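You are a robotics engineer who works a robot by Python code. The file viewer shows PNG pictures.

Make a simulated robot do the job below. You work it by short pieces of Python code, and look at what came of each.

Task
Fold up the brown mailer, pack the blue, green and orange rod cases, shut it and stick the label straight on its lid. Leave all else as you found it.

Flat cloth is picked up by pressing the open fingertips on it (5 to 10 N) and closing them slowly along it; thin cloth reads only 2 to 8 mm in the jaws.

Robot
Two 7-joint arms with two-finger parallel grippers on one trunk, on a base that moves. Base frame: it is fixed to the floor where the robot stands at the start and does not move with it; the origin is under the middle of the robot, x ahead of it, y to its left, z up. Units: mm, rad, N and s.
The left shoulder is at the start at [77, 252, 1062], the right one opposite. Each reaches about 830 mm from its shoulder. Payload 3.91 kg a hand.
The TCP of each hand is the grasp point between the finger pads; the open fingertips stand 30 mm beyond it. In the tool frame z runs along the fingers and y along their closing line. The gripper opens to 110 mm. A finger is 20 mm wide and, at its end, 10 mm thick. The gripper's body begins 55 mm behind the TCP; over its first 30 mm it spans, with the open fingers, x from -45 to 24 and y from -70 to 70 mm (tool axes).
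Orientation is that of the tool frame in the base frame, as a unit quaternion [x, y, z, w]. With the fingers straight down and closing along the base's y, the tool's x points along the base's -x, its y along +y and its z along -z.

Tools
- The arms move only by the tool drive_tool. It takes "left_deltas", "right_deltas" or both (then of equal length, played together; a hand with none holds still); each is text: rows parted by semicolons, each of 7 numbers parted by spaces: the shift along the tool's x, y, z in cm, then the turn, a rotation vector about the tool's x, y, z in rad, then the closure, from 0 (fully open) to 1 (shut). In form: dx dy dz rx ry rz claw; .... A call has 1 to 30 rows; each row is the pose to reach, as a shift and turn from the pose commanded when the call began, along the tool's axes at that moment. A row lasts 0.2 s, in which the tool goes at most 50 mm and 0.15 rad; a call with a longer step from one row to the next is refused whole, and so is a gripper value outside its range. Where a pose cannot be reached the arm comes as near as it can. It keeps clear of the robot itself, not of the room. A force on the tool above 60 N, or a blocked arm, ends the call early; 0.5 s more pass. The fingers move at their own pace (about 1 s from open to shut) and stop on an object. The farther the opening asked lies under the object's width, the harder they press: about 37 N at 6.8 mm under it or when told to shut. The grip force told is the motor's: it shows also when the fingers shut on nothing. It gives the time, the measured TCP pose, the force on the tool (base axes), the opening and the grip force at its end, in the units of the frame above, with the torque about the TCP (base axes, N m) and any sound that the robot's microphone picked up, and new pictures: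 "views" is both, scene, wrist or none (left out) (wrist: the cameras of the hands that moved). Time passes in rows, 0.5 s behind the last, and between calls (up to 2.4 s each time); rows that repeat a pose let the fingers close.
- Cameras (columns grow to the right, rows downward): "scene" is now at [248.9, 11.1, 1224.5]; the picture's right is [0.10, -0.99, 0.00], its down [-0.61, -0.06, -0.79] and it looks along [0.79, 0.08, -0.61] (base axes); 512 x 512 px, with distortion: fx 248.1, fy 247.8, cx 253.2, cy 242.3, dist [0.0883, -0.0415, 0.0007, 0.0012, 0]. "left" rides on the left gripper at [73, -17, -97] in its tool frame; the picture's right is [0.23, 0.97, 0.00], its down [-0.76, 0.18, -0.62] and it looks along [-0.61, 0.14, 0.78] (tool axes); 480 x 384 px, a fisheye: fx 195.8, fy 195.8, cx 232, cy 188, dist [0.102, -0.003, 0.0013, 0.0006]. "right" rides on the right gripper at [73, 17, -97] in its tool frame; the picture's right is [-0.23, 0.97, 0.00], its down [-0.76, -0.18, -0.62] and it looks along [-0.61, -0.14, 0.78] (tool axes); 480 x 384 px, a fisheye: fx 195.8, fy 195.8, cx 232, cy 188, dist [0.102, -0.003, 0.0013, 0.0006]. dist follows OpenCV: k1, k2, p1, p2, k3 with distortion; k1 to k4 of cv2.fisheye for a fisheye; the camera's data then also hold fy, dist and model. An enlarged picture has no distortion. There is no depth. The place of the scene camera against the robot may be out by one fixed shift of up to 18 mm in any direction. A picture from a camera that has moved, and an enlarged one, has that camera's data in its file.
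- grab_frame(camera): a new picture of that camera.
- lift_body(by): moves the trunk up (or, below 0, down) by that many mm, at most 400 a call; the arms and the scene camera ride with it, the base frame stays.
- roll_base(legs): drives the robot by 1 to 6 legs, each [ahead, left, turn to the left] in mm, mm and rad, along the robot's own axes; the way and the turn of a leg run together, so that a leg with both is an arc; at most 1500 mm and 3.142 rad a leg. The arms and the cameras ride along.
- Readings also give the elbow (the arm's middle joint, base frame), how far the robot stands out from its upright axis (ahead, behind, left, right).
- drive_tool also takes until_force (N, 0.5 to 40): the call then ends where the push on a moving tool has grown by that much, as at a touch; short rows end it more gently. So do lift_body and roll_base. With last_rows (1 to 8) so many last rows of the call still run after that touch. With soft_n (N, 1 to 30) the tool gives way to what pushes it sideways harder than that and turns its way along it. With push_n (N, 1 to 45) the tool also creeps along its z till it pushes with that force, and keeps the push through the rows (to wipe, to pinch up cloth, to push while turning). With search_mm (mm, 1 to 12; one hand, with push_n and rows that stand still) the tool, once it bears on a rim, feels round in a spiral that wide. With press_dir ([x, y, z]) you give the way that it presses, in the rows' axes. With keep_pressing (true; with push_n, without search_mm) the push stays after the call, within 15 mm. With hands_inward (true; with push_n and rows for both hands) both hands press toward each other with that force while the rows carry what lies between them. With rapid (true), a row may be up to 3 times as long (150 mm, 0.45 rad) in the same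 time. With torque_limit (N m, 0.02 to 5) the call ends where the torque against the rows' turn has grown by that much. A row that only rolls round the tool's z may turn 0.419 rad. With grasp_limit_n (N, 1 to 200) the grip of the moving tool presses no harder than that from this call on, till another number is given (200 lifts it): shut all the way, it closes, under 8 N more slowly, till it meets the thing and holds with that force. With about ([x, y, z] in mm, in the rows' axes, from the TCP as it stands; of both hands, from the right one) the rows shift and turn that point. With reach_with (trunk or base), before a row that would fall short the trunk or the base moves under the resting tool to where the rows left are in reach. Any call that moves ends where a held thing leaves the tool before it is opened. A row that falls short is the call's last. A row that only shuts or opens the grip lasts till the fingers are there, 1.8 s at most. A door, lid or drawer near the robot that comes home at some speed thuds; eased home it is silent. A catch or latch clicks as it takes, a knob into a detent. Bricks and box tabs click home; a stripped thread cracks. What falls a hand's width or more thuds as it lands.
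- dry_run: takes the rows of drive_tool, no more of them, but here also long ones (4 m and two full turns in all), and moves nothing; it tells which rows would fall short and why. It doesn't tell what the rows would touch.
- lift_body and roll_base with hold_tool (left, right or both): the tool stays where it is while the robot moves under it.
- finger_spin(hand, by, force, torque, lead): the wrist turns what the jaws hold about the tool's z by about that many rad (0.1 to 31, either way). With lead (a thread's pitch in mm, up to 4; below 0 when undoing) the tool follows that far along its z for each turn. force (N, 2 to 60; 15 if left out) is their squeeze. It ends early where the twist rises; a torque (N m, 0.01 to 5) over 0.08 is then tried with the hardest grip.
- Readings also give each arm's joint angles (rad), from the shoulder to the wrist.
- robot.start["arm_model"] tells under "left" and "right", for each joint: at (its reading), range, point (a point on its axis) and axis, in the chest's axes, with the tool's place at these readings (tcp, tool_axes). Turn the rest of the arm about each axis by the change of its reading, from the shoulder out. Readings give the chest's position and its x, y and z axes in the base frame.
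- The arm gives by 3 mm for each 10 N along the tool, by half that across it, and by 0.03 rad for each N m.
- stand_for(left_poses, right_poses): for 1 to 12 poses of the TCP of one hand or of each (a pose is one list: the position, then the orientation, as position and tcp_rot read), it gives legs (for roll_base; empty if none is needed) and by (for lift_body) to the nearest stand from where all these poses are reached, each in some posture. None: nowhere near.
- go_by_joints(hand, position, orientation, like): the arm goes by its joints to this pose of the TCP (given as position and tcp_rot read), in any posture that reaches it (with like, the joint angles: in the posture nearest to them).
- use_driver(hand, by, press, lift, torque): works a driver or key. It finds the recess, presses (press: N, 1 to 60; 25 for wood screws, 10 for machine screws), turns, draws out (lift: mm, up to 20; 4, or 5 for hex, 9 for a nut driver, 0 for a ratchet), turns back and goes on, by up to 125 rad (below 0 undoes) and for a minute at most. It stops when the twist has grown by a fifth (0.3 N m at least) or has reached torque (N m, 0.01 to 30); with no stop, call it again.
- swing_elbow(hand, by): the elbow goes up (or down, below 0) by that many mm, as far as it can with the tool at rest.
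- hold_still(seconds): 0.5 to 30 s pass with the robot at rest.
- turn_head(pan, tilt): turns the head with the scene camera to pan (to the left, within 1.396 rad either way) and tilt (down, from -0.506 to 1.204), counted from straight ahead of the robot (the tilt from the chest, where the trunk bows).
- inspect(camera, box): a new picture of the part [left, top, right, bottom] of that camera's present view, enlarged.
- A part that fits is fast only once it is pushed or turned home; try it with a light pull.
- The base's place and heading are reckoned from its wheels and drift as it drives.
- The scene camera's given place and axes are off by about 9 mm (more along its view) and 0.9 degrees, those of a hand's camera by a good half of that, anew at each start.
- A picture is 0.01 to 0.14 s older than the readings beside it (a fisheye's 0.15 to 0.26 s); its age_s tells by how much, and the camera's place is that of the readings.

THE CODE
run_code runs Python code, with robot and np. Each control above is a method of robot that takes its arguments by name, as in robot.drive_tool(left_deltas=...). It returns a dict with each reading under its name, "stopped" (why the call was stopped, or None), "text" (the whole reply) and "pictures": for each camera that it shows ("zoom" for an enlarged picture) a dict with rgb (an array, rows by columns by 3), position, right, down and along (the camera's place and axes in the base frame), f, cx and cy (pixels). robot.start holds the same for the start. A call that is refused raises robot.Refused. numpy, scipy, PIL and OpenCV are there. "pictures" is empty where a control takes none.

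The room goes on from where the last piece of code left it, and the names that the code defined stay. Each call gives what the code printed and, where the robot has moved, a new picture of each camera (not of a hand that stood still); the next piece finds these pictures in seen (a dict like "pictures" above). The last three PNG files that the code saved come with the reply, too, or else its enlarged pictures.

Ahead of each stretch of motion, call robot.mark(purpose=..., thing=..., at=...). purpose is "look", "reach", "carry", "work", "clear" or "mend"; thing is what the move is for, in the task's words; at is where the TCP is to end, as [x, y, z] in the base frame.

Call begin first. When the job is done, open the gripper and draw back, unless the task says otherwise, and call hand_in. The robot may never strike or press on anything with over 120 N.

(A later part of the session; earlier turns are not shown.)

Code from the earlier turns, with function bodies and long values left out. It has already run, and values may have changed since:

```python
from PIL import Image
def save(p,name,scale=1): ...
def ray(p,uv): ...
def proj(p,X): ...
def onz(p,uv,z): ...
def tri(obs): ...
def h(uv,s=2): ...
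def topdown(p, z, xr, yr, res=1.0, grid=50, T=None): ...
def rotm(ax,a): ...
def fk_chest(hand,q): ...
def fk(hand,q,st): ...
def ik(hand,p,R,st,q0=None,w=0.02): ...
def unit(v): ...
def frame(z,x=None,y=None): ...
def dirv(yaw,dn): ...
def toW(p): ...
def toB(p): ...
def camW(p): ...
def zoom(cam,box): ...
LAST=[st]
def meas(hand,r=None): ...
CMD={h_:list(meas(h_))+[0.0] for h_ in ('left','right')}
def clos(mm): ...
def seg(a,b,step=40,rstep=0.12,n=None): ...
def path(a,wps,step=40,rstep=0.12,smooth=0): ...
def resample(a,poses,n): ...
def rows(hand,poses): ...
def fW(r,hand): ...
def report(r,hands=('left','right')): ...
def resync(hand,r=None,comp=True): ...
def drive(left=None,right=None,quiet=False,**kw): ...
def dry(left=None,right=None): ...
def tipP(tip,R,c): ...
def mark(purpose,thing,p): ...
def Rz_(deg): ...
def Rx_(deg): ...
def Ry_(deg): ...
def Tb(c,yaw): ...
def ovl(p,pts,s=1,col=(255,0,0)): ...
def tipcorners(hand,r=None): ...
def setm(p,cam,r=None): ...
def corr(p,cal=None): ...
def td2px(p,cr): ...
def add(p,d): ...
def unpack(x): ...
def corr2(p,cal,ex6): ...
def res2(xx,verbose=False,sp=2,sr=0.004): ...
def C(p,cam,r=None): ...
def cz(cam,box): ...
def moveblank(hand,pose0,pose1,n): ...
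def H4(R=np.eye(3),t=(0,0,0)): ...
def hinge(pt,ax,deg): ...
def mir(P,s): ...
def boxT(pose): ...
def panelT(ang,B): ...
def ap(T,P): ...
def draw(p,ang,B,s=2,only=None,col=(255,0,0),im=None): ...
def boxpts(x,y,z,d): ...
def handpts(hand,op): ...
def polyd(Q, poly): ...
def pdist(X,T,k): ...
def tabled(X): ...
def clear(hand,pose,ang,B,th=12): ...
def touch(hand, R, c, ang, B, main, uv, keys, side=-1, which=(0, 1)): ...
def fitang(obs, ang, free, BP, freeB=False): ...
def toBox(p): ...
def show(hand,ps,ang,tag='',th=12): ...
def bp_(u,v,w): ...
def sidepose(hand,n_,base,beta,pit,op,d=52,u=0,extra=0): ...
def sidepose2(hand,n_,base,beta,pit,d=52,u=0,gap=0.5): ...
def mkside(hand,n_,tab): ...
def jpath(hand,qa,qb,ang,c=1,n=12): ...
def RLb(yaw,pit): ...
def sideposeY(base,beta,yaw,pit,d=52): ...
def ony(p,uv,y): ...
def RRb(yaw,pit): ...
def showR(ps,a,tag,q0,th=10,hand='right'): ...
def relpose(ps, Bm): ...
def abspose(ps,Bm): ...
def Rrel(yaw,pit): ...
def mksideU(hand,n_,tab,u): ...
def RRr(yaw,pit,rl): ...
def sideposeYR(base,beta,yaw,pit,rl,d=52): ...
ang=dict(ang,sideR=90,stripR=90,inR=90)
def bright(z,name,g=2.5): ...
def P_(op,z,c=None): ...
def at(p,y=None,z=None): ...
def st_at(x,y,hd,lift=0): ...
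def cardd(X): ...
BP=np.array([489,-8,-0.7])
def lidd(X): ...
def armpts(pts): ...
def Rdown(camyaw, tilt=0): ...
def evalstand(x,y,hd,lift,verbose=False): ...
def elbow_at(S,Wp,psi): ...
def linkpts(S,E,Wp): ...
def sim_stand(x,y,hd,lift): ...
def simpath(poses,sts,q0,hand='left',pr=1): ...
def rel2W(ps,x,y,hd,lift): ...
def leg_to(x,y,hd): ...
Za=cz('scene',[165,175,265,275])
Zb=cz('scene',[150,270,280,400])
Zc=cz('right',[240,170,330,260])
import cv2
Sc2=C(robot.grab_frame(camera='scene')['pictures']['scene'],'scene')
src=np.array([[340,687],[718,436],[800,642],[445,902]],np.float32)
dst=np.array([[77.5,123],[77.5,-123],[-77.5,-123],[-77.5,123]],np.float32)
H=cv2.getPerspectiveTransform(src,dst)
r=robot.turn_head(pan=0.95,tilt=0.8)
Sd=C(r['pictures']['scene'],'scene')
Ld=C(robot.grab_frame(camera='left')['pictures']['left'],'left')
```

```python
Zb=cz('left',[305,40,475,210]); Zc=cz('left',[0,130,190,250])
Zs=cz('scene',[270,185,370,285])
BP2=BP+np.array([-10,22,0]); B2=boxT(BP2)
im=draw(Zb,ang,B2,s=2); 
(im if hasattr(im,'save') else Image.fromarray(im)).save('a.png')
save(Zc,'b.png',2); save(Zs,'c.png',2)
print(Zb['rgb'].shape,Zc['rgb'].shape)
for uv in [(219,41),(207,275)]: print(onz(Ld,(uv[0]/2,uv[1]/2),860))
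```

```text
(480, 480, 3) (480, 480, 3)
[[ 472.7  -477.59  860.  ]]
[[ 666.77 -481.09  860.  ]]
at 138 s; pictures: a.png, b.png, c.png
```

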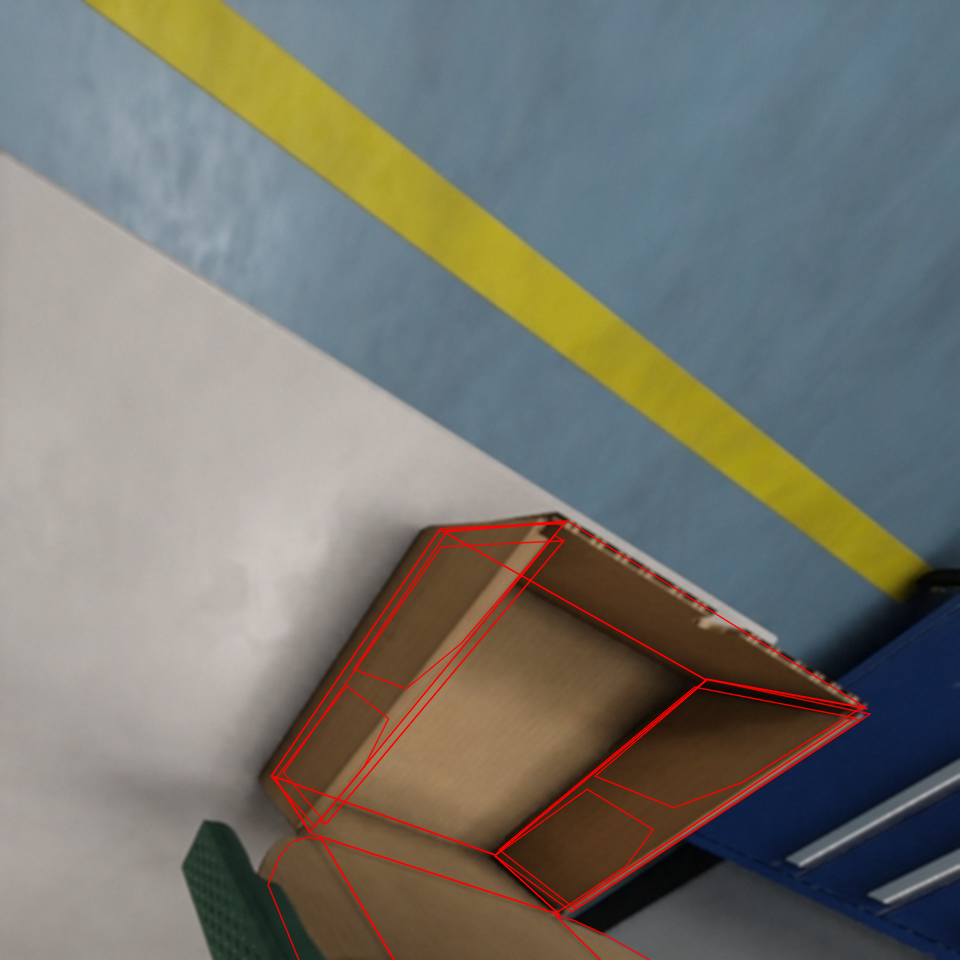

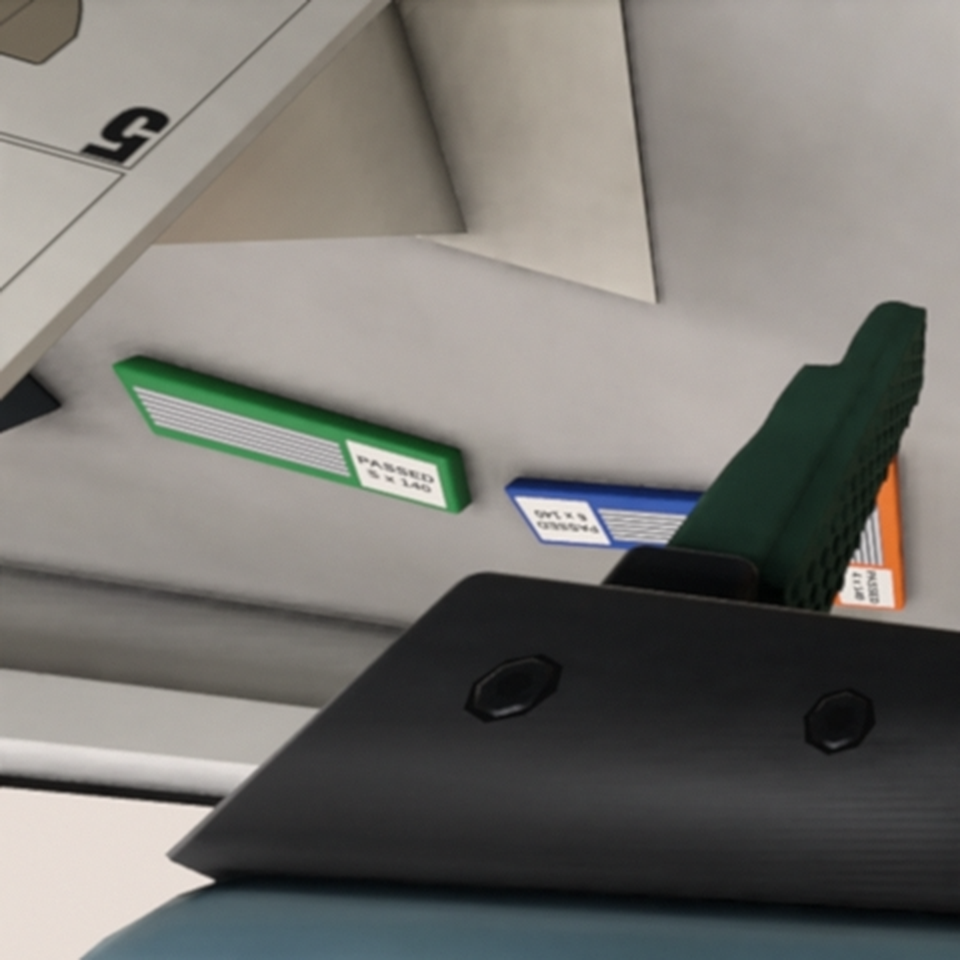

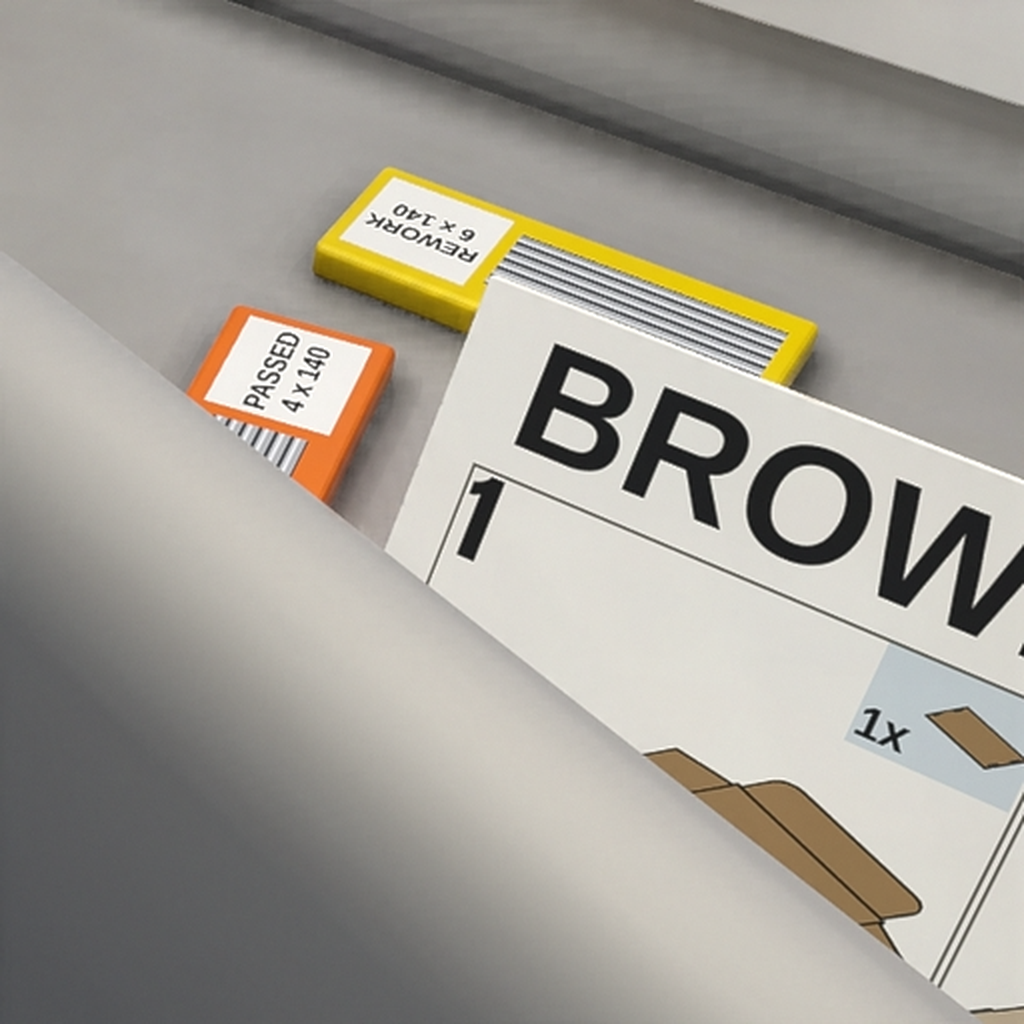

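```python
def O(Z,pts,z): 
    return np.array([onz(Z,(p_[0]/2,p_[1]/2),z)[0] for p_ in pts])
print('orange far (scene)',O(Zs,[(238,305),(396,346)],877), O(Zs,[(189,388),(322,500)],877))
print('orange (left)',O(Zc,[(903,609),(896,462)],877))
print('green',O(Zc,[(113,367),(155,433),(461,513),(445,449)],877))
print('blue',O(Zc,[(505,490),(540,544),(690,500),(630,549)],877))
print('stand',O(Zc,[(62,403)],860))
print('card top L',O(Zs,[(491,277)],1126))
print('box R bottom',O(Zb,[(425,528),(259,775)],860),'L top',O(Zb,[(866,710),(563,915)],936),'R top',O(Zb,[(550,513),(298,833)],936), 'floor L',O(Zb,[(700,683),(497,853)],863))
print(O(Zb,[(0,152),(777,638)],860))
```

```text
orange far (scene) [[ 872.14 -314.4   877.  ]
 [ 881.95 -365.21  877.  ]] [[ 828.41 -321.12  877.  ]
 [ 806.65 -378.22  877.  ]]
orange (left) [[ 878.14 -318.42  877.  ]
 [ 726.84 -340.93  877.  ]]
green [[ 788.06 -756.02  877.  ]
 [ 837.27 -763.22  877.  ]
 [ 859.72 -614.01  877.  ]
 [ 799.77 -605.14  877.  ]]
blue [[ 827.29 -580.22  877.  ]
 [ 878.3  -571.67  877.  ]
 [ 800.98 -467.27  877.  ]
 [ 865.22 -512.49  877.  ]]
stand [[ 847.45 -828.55  860.  ]]
card top L [[ 623.72 -471.22 1126.  ]]
box R bottom [[ 401.95 -112.85  860.  ]
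 [ 558.38 -115.71  860.  ]] L top [[401.98 132.81 936.  ]
 [563.75 133.95 936.  ]] R top [[ 399.01 -114.13  936.  ]
 [ 563.59 -113.91  936.  ]] floor L [[406.02 133.55 863.  ]
 [555.93 133.29 863.  ]]
[[ 367.82 -362.24  860.  ]
 [ 372.02  152.65  860.  ]]
at 138 s; pictures: none, as the robot has not moved
```

```python
BP=np.array([481.,10.,-0.4]); B=boxT(BP)
def cardd(X):
    X=np.atleast_2d(X); a=np.array([475,0,860.]); b=np.array([623,0,1126.]); e=b-a
    t=np.clip((X-a)@e/(e@e),0,1); d=X-a-t[:,None]*e; d[:,1]=np.maximum(X[:,1]+474,0)+np.maximum(-898-X[:,1],0); return np.linalg.norm(d,axis=1)
c74=clos(74)
pre=[np.array([800,-355,955.]),Rdown(189),c74]
L=path(CMD['left'],[[np.array([660,-325,1040.]),Rdown(188),c74],pre],step=42,smooth=2)
dry(left=L)
o=simpath(L,LAST[0],LAST[0]['left_joint angles'],pr=2)
mark('reach','orange rod case',[804,-354,893])
r=drive(left=L)
```

```text
DRY: every row is in reach
0 [ 567. -289. 1066.] [ 0.6   1.94 -0.67  2.3   1.7  -1.22  0.97] err 0 card 232 lid 216 elb [ 355.  -92. 1359.]
2 [ 629. -313. 1048.] [-0.01  1.88 -0.11  2.1   1.71 -1.19  0.99] err 0 card 196 lid 201 elb [ 420. -115. 1349.]
4 [ 695. -332. 1018.] [-0.55  2.02  0.29  1.85  1.81 -1.05  0.93] err 0 card 179 lid 205 elb [ 484. -162. 1354.]
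6 [ 765. -348.  976.] [-0.88  2.24  0.4   1.52  2.03 -0.92  0.76] err 0 card 192 lid 224 elb [ 543. -227. 1343.]
7 [ 800. -355.  955.] [-1.03  2.33  0.45  1.32  2.16 -0.9   0.64] err 0 card 197 lid 235 elb [ 566. -259. 1322.]
t 140.2 stopped: None
  left tcp [ 798.03 -354.48  956.9 ] tip [ 798.13 -354.39  926.9 ] err [-1.97  0.52  1.9 ] rerr 0.008 F [-0.18 -0.38  0.4 ] open 74.2 grip 0.1 q [1.02, 0.95, -0.79, 1.32, 1.15, -1.64, 0.7] elb [ 522.87 -220.07 1136.2 ]
  right tcp [ 503.48 -904.88 1095.  ] tip [ 503.36 -904.82 1065.  ] err [-0.36 -0.77  0.1 ] rerr 0.003 F [-0.73  0.26 -0.1 ] open 66.2 grip 0.1 q [1.53, 0.62, -1.26, 1.94, -1.63, 1.82, -1.85] elb [  306.75 -1132.47  1213.2 ]
  > left joints allow a turn about the tool's z of: [3.665, -2.618]
at 140 s; pictures: scene, left
```

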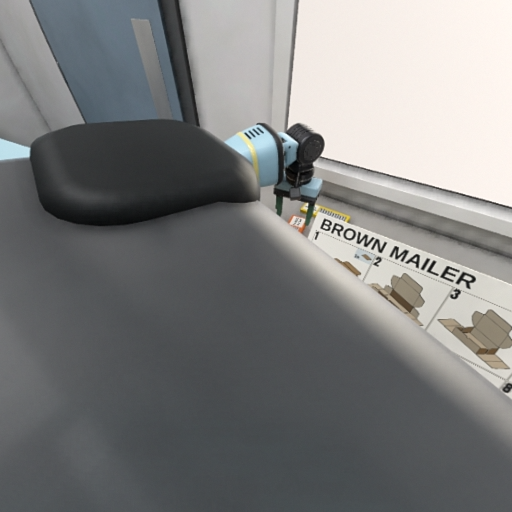

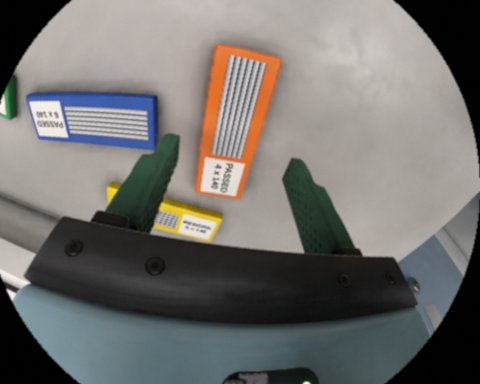

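```python
Zo=cz('left',[150,30,320,210]); save(Zo,'a.png',2)
Zbl=cz('left',[10,50,180,190]); save(Zbl,'b.png',2)
Zs2=cz('scene',[260,165,360,265]); save(Zs2,'c.png',2)
```

```text
at 140 s; pictures: a.png, b.png, c.png
```

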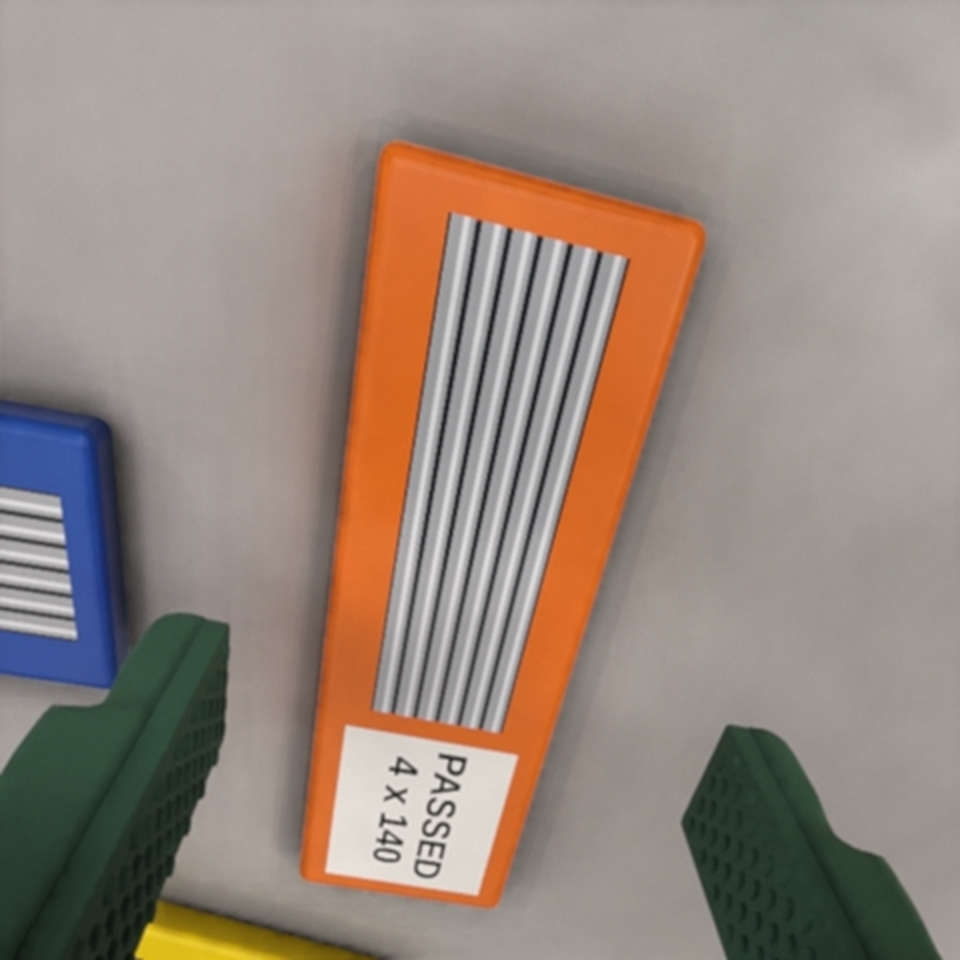

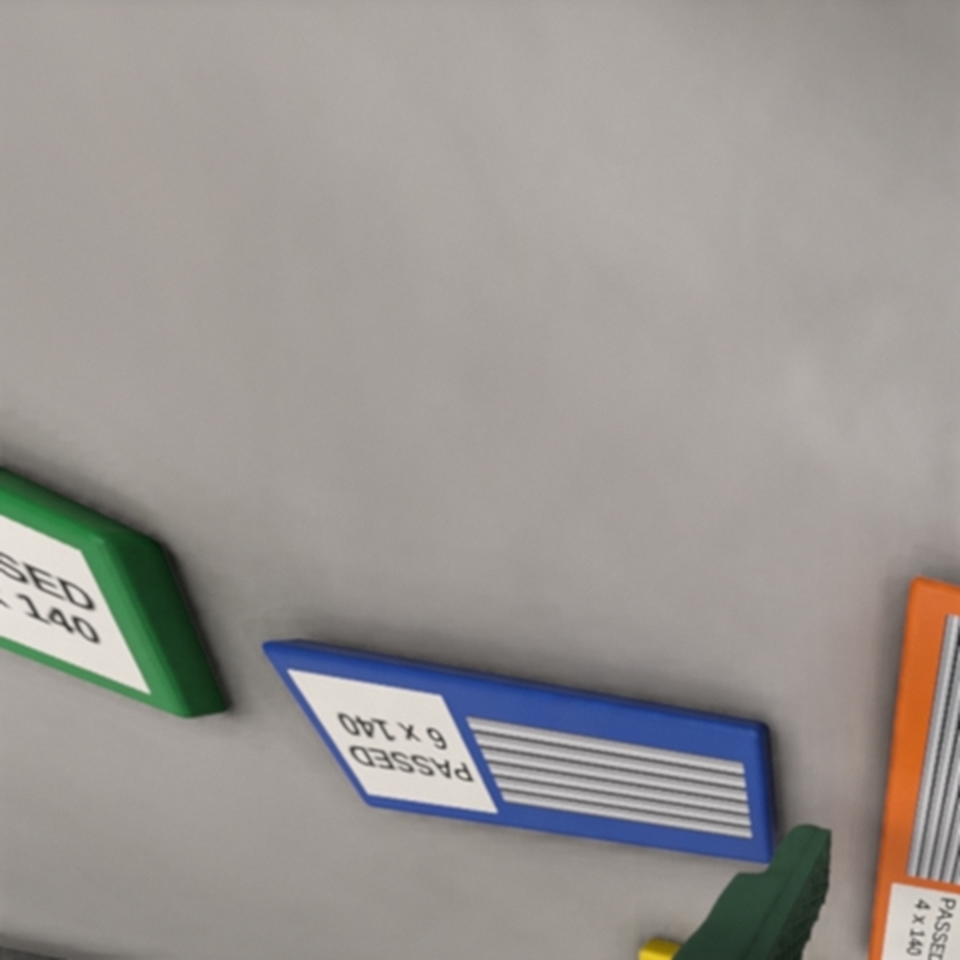

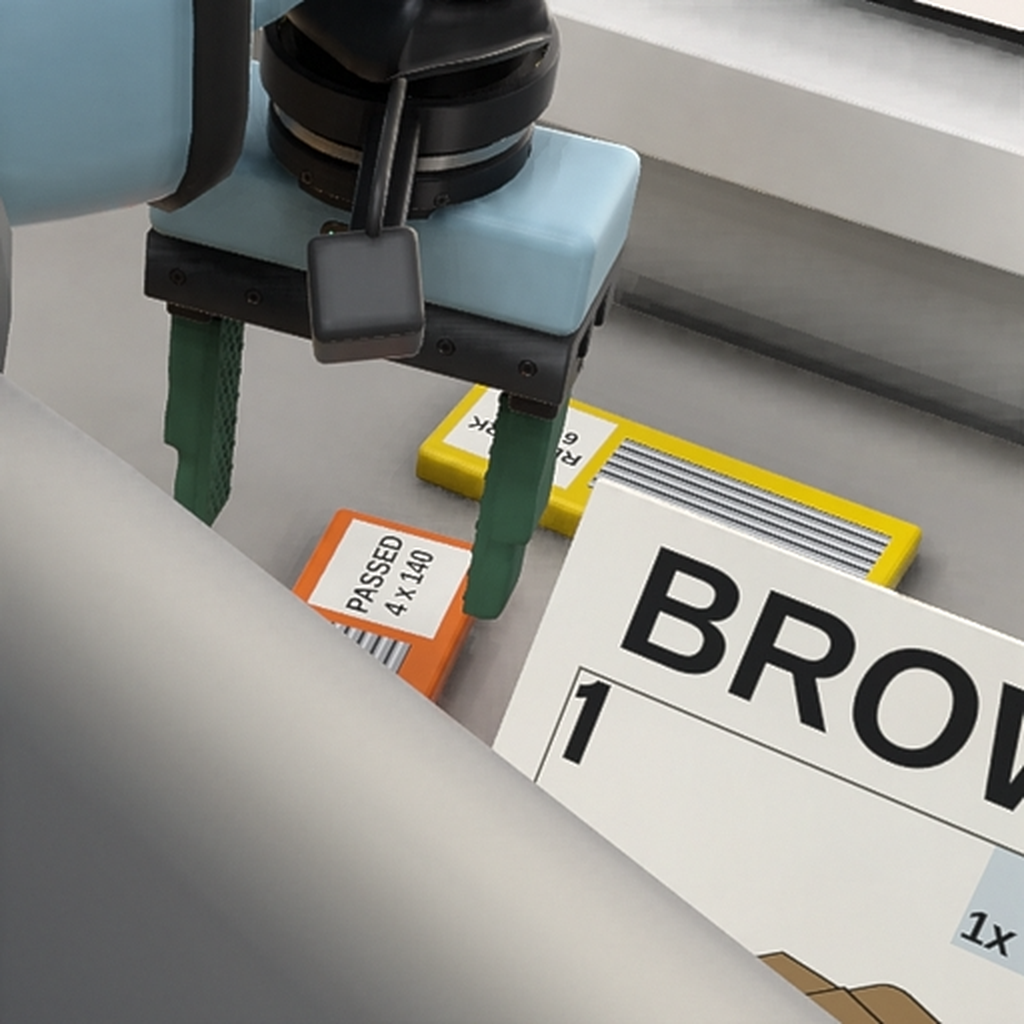

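```python
def rect(P):
    c=P.mean(0); d=np.linalg.norm(np.roll(P,-1,0)-P,axis=1)
    a=(P[1]-P[0]+P[2]-P[3]) if d[0]>d[1] else (P[2]-P[1]+P[3]-P[0])
    return c.round(1),d.round(1),round(np.degrees(np.arctan2(a[1],a[0])),1)
Po=O(Zo,[(383,138),(709,222),(496,909),(301,879)],875); print(Po,rect(Po))
Pb=O(Zbl,[(262,645),(760,727),(768,863),(368,806)],875); print(Pb,rect(Pb))
# height of green from its end face
top=O(Zbl,[(186,716)],875); bot=O(Zbl,[(229,710)],860); print(top,bot)
print(tri([(Zo,(344/2,725/2)),(Zs2,(435/2,639/2))]), tri([(Zo,(480/2,896/2)),(Zs2,(354/2,519/2))]))
print(tipcorners('left') if False else '')
```

```text
[[ 734.65 -390.87  875.  ]
 [ 725.84 -338.42  875.  ]
 [ 878.55 -313.25  875.  ]
 [ 886.61 -366.24  875.  ]] (array([ 806.4, -352.2,  875. ]), array([ 53.2, 154.8,  53.6, 153.9]), np.float64(9.3))
[[ 823.43 -577.33  875.  ]
 [ 792.5  -428.48  875.  ]
 [ 846.15 -420.19  875.  ]
 [ 875.35 -568.3   875.  ]] (array([ 834.4, -498.6,  875. ]), array([152. ,  54.3, 151. ,  52.7]), np.float64(101.4))
[[ 858.45 -612.97  875.  ]] [[ 861.22 -617.26  860.  ]]
(array([ 835.81, -367.65,  875.66]), [1.0, 1.0]) (array([ 883.91, -314.89,  864.66]), [0.7, 0.7])
at 140 s; pictures: none, as the robot has not moved
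```

```python
Ro=Rdown(189.3); g=np.array([807.,-352.3,893.5])
L=path(CMD['left'],[[g+[-1,0,25],Ro,c74],[g,Ro,clos(70)]],step=22)
L+=[[g,Ro,clos(44)]]
r=drive(left=L)
```

```text
t 142.0 stopped: None
  left tcp [ 806.32 -351.25  893.1 ] tip [ 806.41 -351.35  863.1 ] err [-0.68  1.05 -0.4 ] rerr 0.006 F [0.12 0.26 1.4 ] open 53.4 grip 33.3 q [0.96, 0.88, -0.81, 1.18, 1.1, -1.51, 0.64] elb [ 521.34 -233.39 1114.1 ]
  right tcp [ 503.94 -905.25 1094.6 ] tip [ 503.76 -905.13 1064.6 ] err [ 0.09 -1.14 -0.3 ] rerr 0.002 F [ 0.86 -0.32  0.4 ] open 66.2 grip 0.1 q [1.53, 0.62, -1.26, 1.94, -1.63, 1.82, -1.85] elb [  306.06 -1129.11  1210.7 ]
  > left joints allow a turn about the tool's z of: [3.665, -2.443]
at 142 s; pictures: scene, left
```

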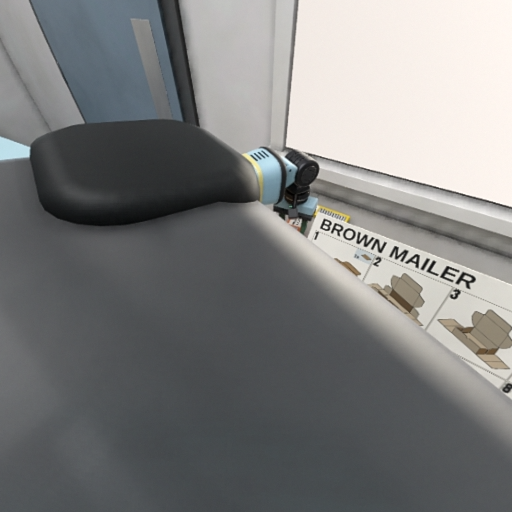

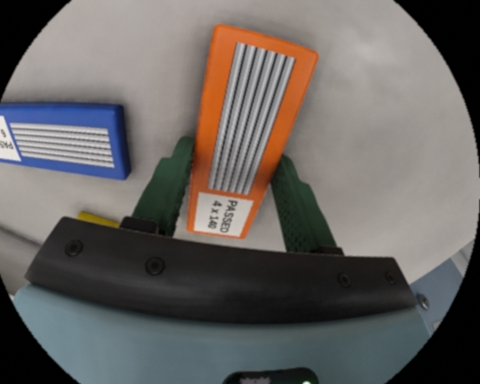

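```python
cg=clos(44); Rbx=Rdown(89.6)
def carry_wps(c,Rend=Rbx,y=10,zend=968,dz=0):
    return [[np.array([590,-318,1000.+dz]),Rdown(135),c],[np.array([505,-258,1000.+dz]),Rdown(102),c],[np.array([474,-150,998.+dz]),Rend,c],[np.array([479,y-30,992.+dz]),Rend,c],[np.array([481,y,zend]),Rend,c]]
L=path(CMD['left'],[[np.array([797,-352,950.]),Ro,cg],[np.array([700,-340,995.]),Rdown(170),cg]]+carry_wps(cg),step=40,rstep=0.14,smooth=2)
print(len(L))
for ps in L[8::2]: print(ps[0].round(), clear('left',ps,ang,B,th=40))
dry(left=L)
```

```text
23
[ 612. -322.  999.] {}
[ 573. -306. 1000.] {}
[ 539. -282. 1000.] {}
[ 508. -249. 1000.] {}
[ 485. -186.  999.] {'B:dustR': 31}
[ 476. -118.  996.] {'f+:ebR': 33, 'f+:sideR': 29, 'f+:stripR': 29, 'f+:inR': 29, 'f-:efR': 35, 'f-:sideR': 29, 'f-:stripR': 29, 'f-:inR': 29, 'B:lid': 39, 'B:dustR': 39}
[478. -53. 992.] {'B:lid': 37}
[481.  10. 968.] {'B:lid': 31, 'B:tuck': 39}
DRY: every row is in reach
at 142 s; pictures: scene
```

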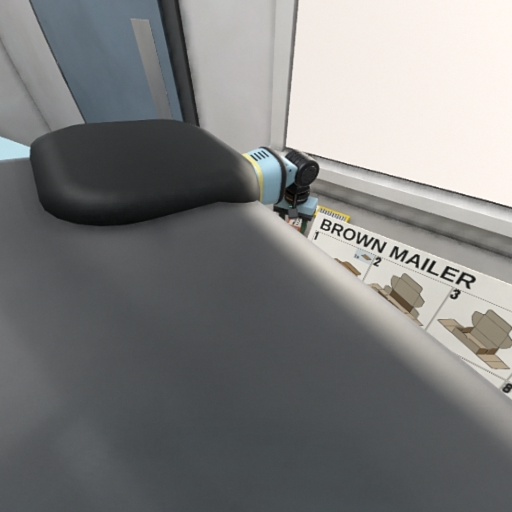

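```python
mark('carry','orange rod case',[481,10,896])
r=drive(left=L)
Lp=C(r['pictures']['left'],'left') if 'left' in r['pictures'] else C(robot.grab_frame(camera='left')['pictures']['left'],'left')
Z1=cz('left',[60,10,420,300])
im=draw(Z1,ang,B,s=2); (im if hasattr(im,'save') else Image.fromarray(im)).save('a.png')
```

```text
t 147.5 stopped: None
  left tcp [482.65  10.37 967.2 ] tip [482.68  10.42 937.2 ] err [ 1.65  0.37 -0.8 ] rerr 0.004 F [0.79 1.03 0.  ] open 53.3 grip 33.0 q [0.91, 2.13, -1.64, 1.69, 2.0, -0.8, -1.86] elb [ 274.39  -82.02 1363.1 ]
  right tcp [ 504.   -905.12 1094.6 ] tip [ 503.82 -905.   1064.6 ] err [ 0.15 -1.01 -0.3 ] rerr 0.002 F [0.2  0.61 0.4 ] open 66.2 grip 0.0 q [1.53, 0.62, -1.26, 1.94, -1.63, 1.82, -1.85] elb [  306.06 -1129.11  1210.7 ]
  > left joints allow a turn about the tool's z of: [1.222, -5.411]
at 148 s; pictures: scene, left, a.png
```

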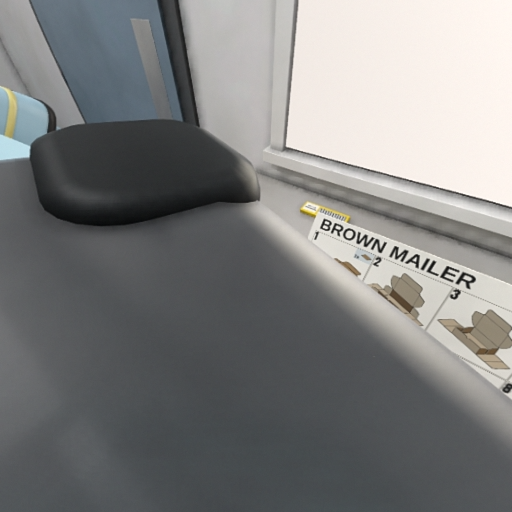

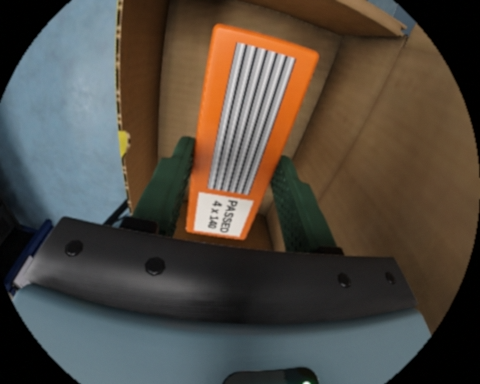

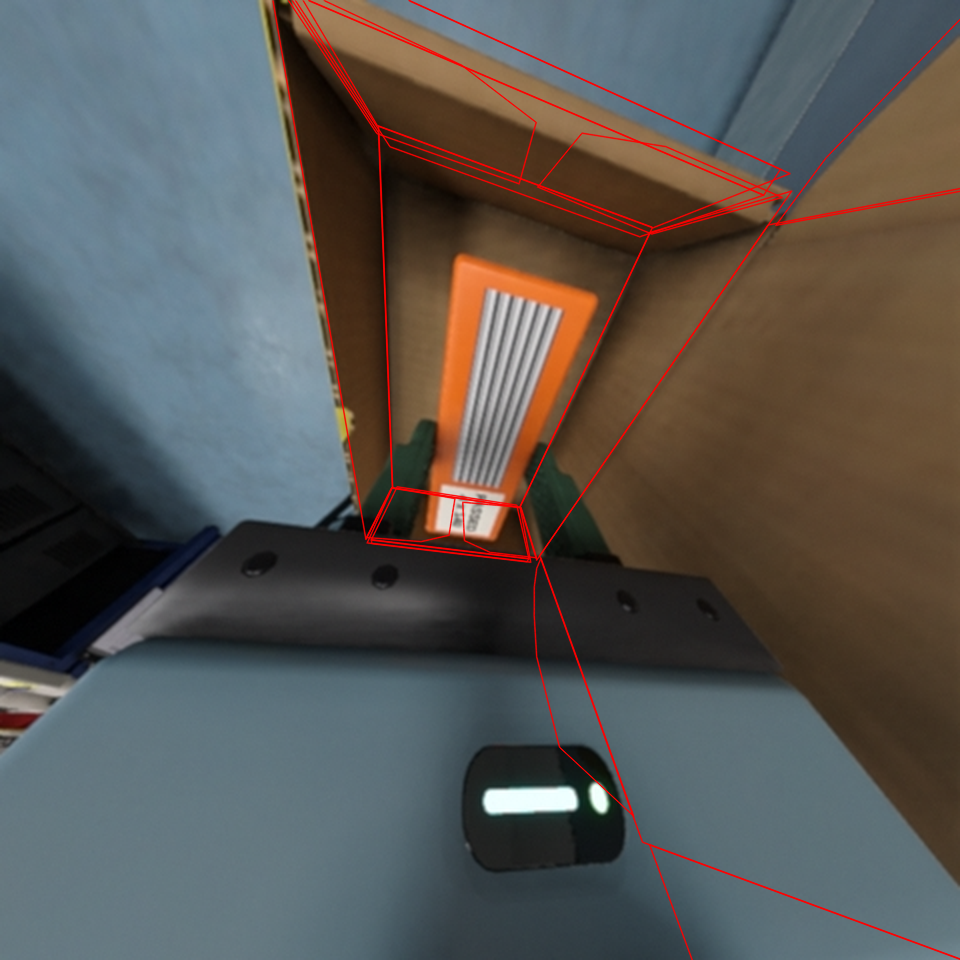

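```python
print('inner foot',toBox(O(Z1,[(388,177)],863)[0]),toBox(O(Z1,[(640,255)],863)[0]),'top',toBox(O(Z1,[(297,28)],937)[0]),toBox(O(Z1,[(765,222)],937)[0]),toBox(O(Z1,[(780,195)],937)[0]))
L=path(CMD['left'],[[np.array([480,8,903.]),Rbx,cg]],step=25)
r=drive(left=L,quiet=True)
L=path(CMD['left'],[[np.array([480,8,892.]),Rbx,cg]],step=3)
r=drive(left=L,until_force=3)
```

```text
inner foot [-72.63 105.68   1.5 ] [ 78.01 108.78   1.5 ] top [-73.21 110.91  75.5 ] [ 80.76 110.42  75.5 ] [ 79.6  116.45  75.5 ]
t 150.0 stopped: stopped in row 4 (left hand): the force on the tool changed by as much as was asked; the commanded pose now lies on the row's line, as far along as the tool got
  left tcp [480.07   8.69 896.3 ] tip [480.07   8.69 866.3 ] err [0.07 0.69 4.3 ] rerr 0.004 F [ 0.09  0.03 -1.4 ] open 53.3 grip 33.1 q [0.94, 1.98, -1.81, 1.6, 2.02, -0.64, -1.88] elb [ 301.08  -72.3  1324.3 ]
  right tcp [ 503.94 -905.25 1094.5 ] tip [ 503.76 -905.13 1064.5 ] err [ 0.09 -1.14 -0.4 ] rerr 0.002 F [-0.56 -0.52  0.1 ] open 66.2 grip 0.1 q [1.53, 0.62, -1.26, 1.94, -1.63, 1.82, -1.85] elb [  306.06 -1129.11  1210.7 ]
  > left joints allow a turn about the tool's z of: [1.222, -5.411]
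  > stopped in row 4 (left hand): the force on the tool changed by as much as was asked; the commanded pose now lies on the row's line, as far along as the tool got
at 150 s; pictures: scene, left
```

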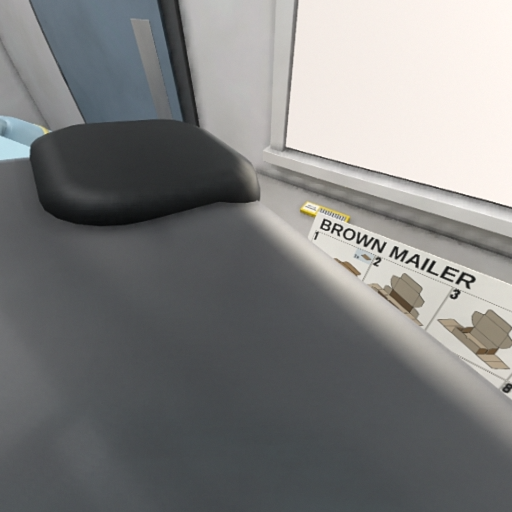

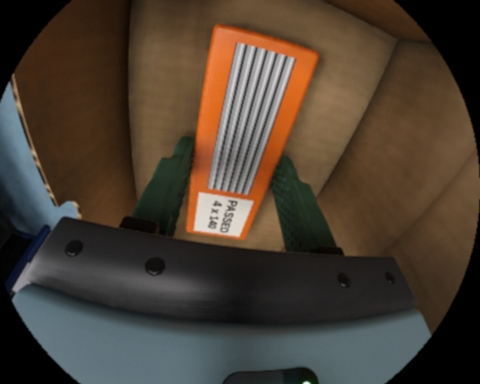

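```python
p0=CMD['left'][0].copy(); print(p0)
mark('clear','orange rod case',[479,-10,985])
L=[[p0,Rbx,c74]]
r=drive(left=L,quiet=True)
Rbl=Rdown(101.4,10); 
gb=tipP([834.4,-498.6,864.5],Rbl,c74); print(gb[0])
preb=[gb[0]+[-6,22,62],Rbl,c74]
def back_wps(c): return [[np.array([480,6,965.]),Rbx,c],[np.array([478,-40,995.]),Rbx,c],[np.array([474,-150,1000.]),Rbx,c],[np.array([505,-258,1000.]),Rdown(94,2),c],[np.array([600,-318,1000.]),Rdown(98,5),c]]
L=path(CMD['left'],back_wps(c74)+[[np.array([745,-390,985.]),Rdown(100,8),c74],preb],step=44,rstep=0.14,smooth=2)
print(len(L))
mark('reach','blue rod case',gb[0])
r=drive(left=L)
Z1=cz('left',[130,20,340,230]); save(Z1,'a.png',2)
```

```text
[480.07   8.69 896.3 ]
[ 833.37 -493.49  894.04]
20
t 155.3 stopped: None
  left tcp [ 830.2  -470.68  954.8 ] tip [ 831.33 -475.76  925.26] err [ 2.83  0.81 -1.24] rerr 0.005 F [0.24 0.51 0.1 ] open 74.4 grip 0.1 q [1.11, 0.72, -0.82, 1.16, 1.16, -1.55, -0.76] elb [ 555.98 -285.6  1124.6 ]
  right tcp [ 503.64 -904.72 1094.9 ] tip [ 503.52 -904.6  1064.9 ] err [-0.2  -0.61  0.  ] rerr 0.003 F [ 0.15  0.16 -0.4 ] open 66.2 grip 0.0 q [1.52, 0.62, -1.26, 1.94, -1.63, 1.81, -1.86] elb [  301.86 -1129.26  1214.7 ]
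  > left joints allow a turn about the tool's z of: [2.269, -4.712]
at 155 s; pictures: scene, left, a.png
```

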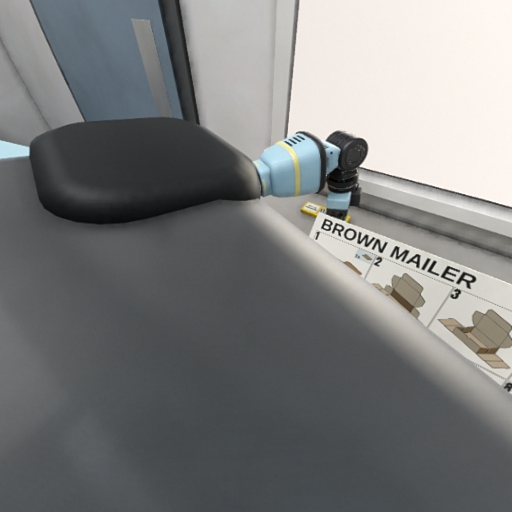

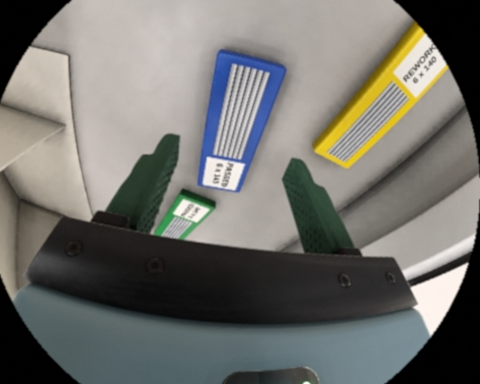

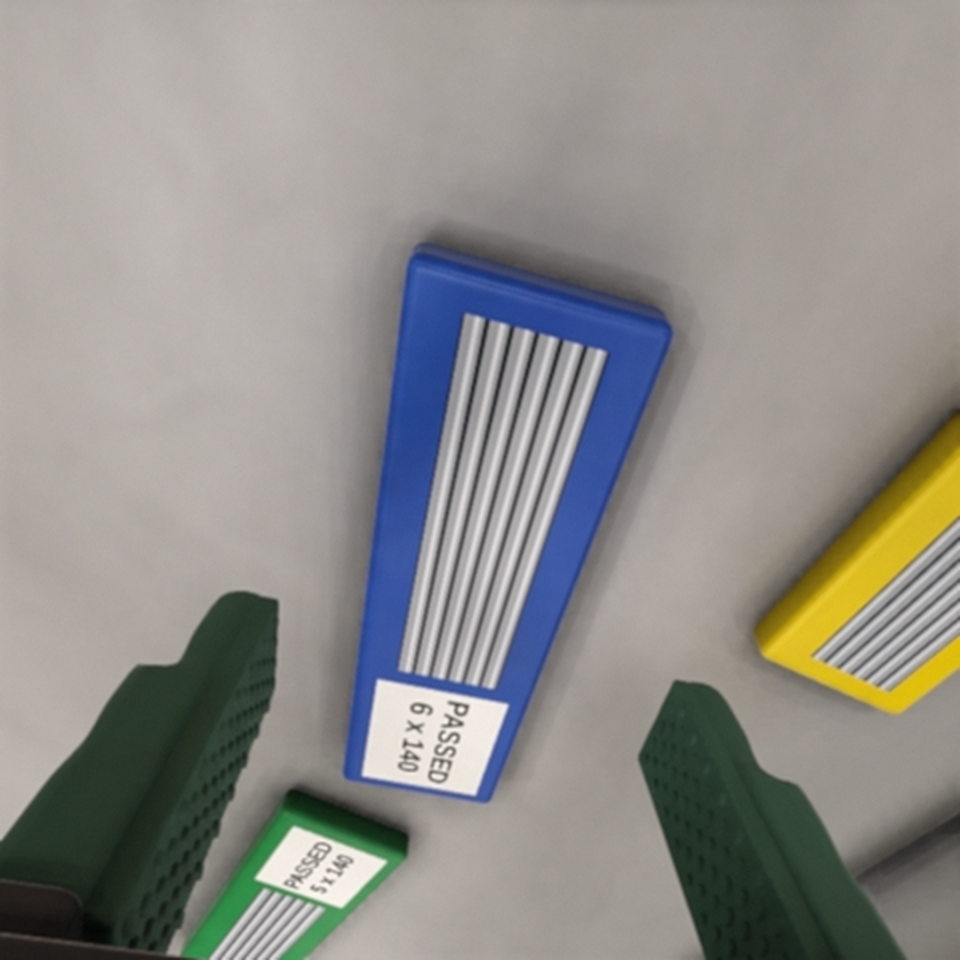

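```python
Pb=O(Z1,[(410,252),(674,326),(490,803),(342,779)],875); print(Pb,rect(Pb))
print(O(Z1,[(286,803),(408,850),(183,953),(268,955)],875))
print(O(Z1,[(760,652),(897,714)],875))
```

```text
[[ 795.76 -426.34  875.  ]
 [ 847.36 -416.05  875.  ]
 [ 878.43 -565.51  875.  ]
 [ 825.49 -576.06  875.  ]] (array([ 836.8, -496. ,  875. ]), array([ 52.6, 152.7,  54. , 152.6]), np.float64(-78.5))
[[ 810.36 -598.19  875.  ]
 [ 861.59 -606.6   875.  ]
 [ 789.   -742.8   875.  ]
 [ 828.99 -725.03  875.  ]]
[[ 918.48 -471.06  875.  ]
 [ 973.01 -471.96  875.  ]]
at 155 s; pictures: none, as the robot has not moved
```

```python
g=gb[0]+[0.5,1.5,0.5]
L=path(CMD['left'],[[g+[-1,4,25],Rbl,c74],[g,Rbl,clos(70)]],step=22)
L+=[[g,Rbl,cg]]
r=drive(left=L)
```

```text
t 157.3 stopped: None
  left tcp [ 836.67 -489.93  893.  ] tip [ 837.61 -494.98  863.44] err [ 2.8   2.07 -1.54] rerr 0.004 F [-0.13  1.23 -0.6 ] open 53.6 grip 35.0 q [1.08, 0.61, -0.85, 0.98, 1.11, -1.43, -0.84] elb [ 556.22 -317.54 1108.2 ]
  right tcp [ 504.03 -905.21 1094.6 ] tip [ 503.85 -905.09 1064.6 ] err [ 0.19 -1.1  -0.3 ] rerr 0.002 F [-0.82 -0.09  0.2 ] open 66.2 grip 0.1 q [1.52, 0.62, -1.26, 1.94, -1.63, 1.81, -1.86] elb [  301.86 -1129.26  1214.7 ]
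  > left joints allow a turn about the tool's z of: [2.094, -4.712]
at 157 s; pictures: scene, left
```

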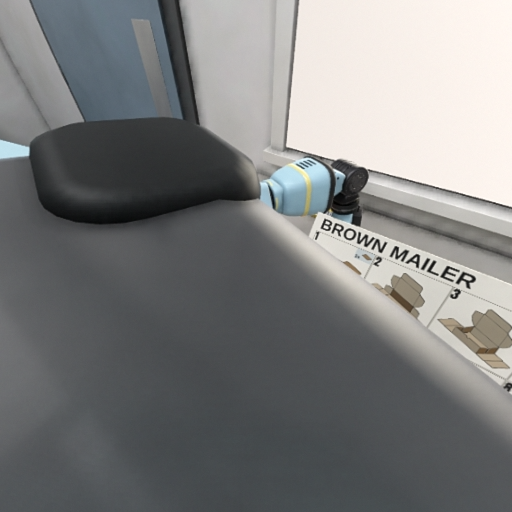

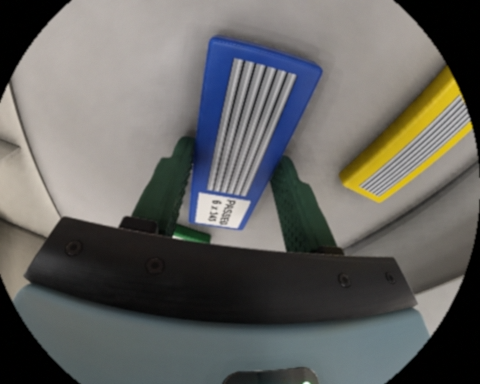

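```python
R2=Rdown(89.6,10)
wps=[[g+[-6,14,55],Rbl,cg],[np.array([745,-385,990.]),Rdown(100,10),cg],[np.array([600,-318,1002.]),Rdown(97,10),cg],[np.array([505,-262,1002.]),Rdown(93,10),cg],[np.array([474,-150,1002.]),R2,cg],[np.array([478,-25,996.]),R2,cg],[np.array([480,13.5,965.]),R2,cg],[np.array([480,13.5,921.]),R2,cg]]
L=path(CMD['left'],wps,step=42,rstep=0.14,smooth=2)
print(len(L),[tuple(p_[0].round()) for p_ in L[-6:]])
print([clear('left',ps,ang,B,th=24) for ps in L[8:]])
mark('carry','blue rod case',[480,14,913])
r=drive(left=L)
```

```text
23 [(np.float64(477.0), np.float64(-68.0), np.float64(997.0)), (np.float64(478.0), np.float64(-33.0), np.float64(991.0)), (np.float64(479.0), np.float64(-8.0), np.float64(979.0)), (np.float64(480.0), np.float64(6.0), np.float64(963.0)), (np.float64(480.0), np.float64(12.0), np.float64(943.0)), (np.float64(480.0), np.float64(14.0), np.float64(921.0))]
[{}, {}, {}, {}, {}, {}, {}, {}, {}, {}, {}, {}, {}, {}, {}]
t 162.7 stopped: None
  left tcp [481.25  14.22 921.6 ] tip [481.35   9.05 892.05] err [1.25 0.72 0.6 ] rerr 0.009 F [ 0.12  0.26 -2.9 ] open 53.6 grip 34.5 q [1.09, 2.01, -1.84, 1.48, 2.25, -0.87, -2.14] elb [ 286.4   -69.98 1316.5 ]
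  right tcp [ 504.09 -905.09 1094.6 ] tip [ 503.91 -904.97 1064.6 ] err [ 0.25 -0.97 -0.3 ] rerr 0.002 F [ 0.32 -0.31  0.5 ] open 66.2 grip 0.1 q [1.54, 0.62, -1.25, 1.95, -1.63, 1.82, -1.85] elb [  304.25 -1133.49  1211.4 ]
  > left joints allow a turn about the tool's z of: [0.873, -5.411]
at 163 s; pictures: scene, left
```

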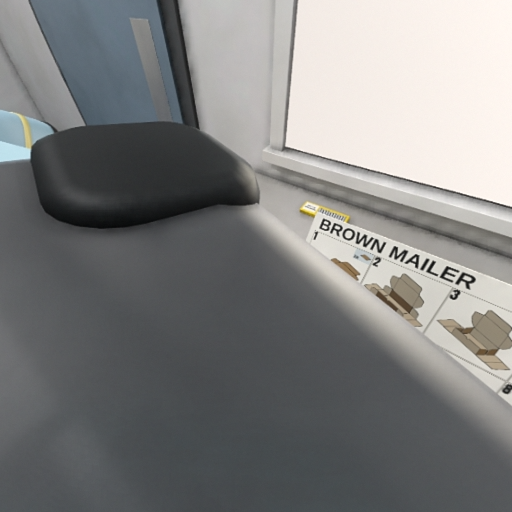

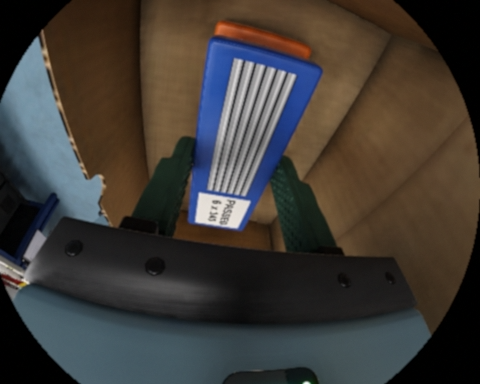

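```python
L=path(CMD['left'],[[np.array([479.5,13.5,906.]),R2,cg]],step=3)
r=drive(left=L,until_force=3)
ax=dirv(81.6) if False else np.array([np.cos(np.radians(81.6)),np.sin(np.radians(81.6)),0])
Gc=np.array([824.8,-678,0])
for tl,off in((25,25),(33,30),(40,30)):
    Rg=Rdown(81.6,tl); gg=tipP(Gc+off*ax+[0,0,862.5+10*np.sin(np.radians(tl))],Rg,c74)
    print(tl,gg[0]); o=simpath([gg],LAST[0],[1.08,0.61,-0.85,0.98,1.11,-1.43,-0.84])
    P=o[0][4]; print('  fore',cardd(np.linspace(P[3],P[5],11)).round(), P[5])
```

```text
t 164.5 stopped: stopped in row 6 (left hand): the force on the tool changed by as much as was asked; the commanded pose now lies on the row's line, as far along as the tool got
  left tcp [480.21  15.33 911.1 ] tip [480.3   10.16 881.55] err [0.71 1.83 5.1 ] rerr 0.009 F [ 0.11  0.57 -2.5 ] open 53.6 grip 35.2 q [1.1, 1.99, -1.88, 1.46, 2.26, -0.84, -2.15] elb [ 288.23  -68.89 1313.7 ]
  right tcp [ 503.9  -905.15 1094.5 ] tip [ 503.72 -905.03 1064.5 ] err [ 0.06 -1.04 -0.4 ] rerr 0.002 F [0.6  0.11 0.8 ] open 66.2 grip 0.1 q [1.54, 0.62, -1.25, 1.95, -1.63, 1.82, -1.85] elb [  304.25 -1133.49  1211.4 ]
  > left joints allow a turn about the tool's z of: [0.873, -5.411]
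  > stopped in row 6 (left hand): the force on the tool changed by as much as was asked; the commanded pose now lies on the row's line, as far along as the tool got
25 [ 830.3  -640.73  893.92]
0 [ 830. -641.  894.] [ 1.28  0.38 -1.15  0.69  1.53 -1.23 -1.21] err 0 card 37 lid 254 elb [ 581. -409. 1129.]
  fore [ 75.  51.  37.  44.  66.  93. 120. 147. 173. 200. 227.] [ 842.12 -561.28 1066.12]
33 [ 831.57 -632.16  893.11]
0 [ 832. -632.  893.] [ 1.21  0.4  -1.    0.68  1.58 -1.23 -1.32] err 0 card 53 lid 239 elb [ 575. -397. 1115.]
  fore [ 85.  64.  53.  57.  75.  98. 125. 152. 180. 208. 236.] [ 846.77 -529.78 1052.45]
40 [ 832.   -629.25  891.91]
0 [ 832. -629.  892.] [ 1.17  0.39 -0.87  0.63  1.61 -1.25 -1.43] err 0 card 59 lid 236 elb [ 570. -397. 1105.]
  fore [ 85.  67.  58.  65.  82. 105. 131. 159. 187. 215. 244.] [ 849.92 -508.42 1037.46]
at 164 s; pictures: scene, left
```

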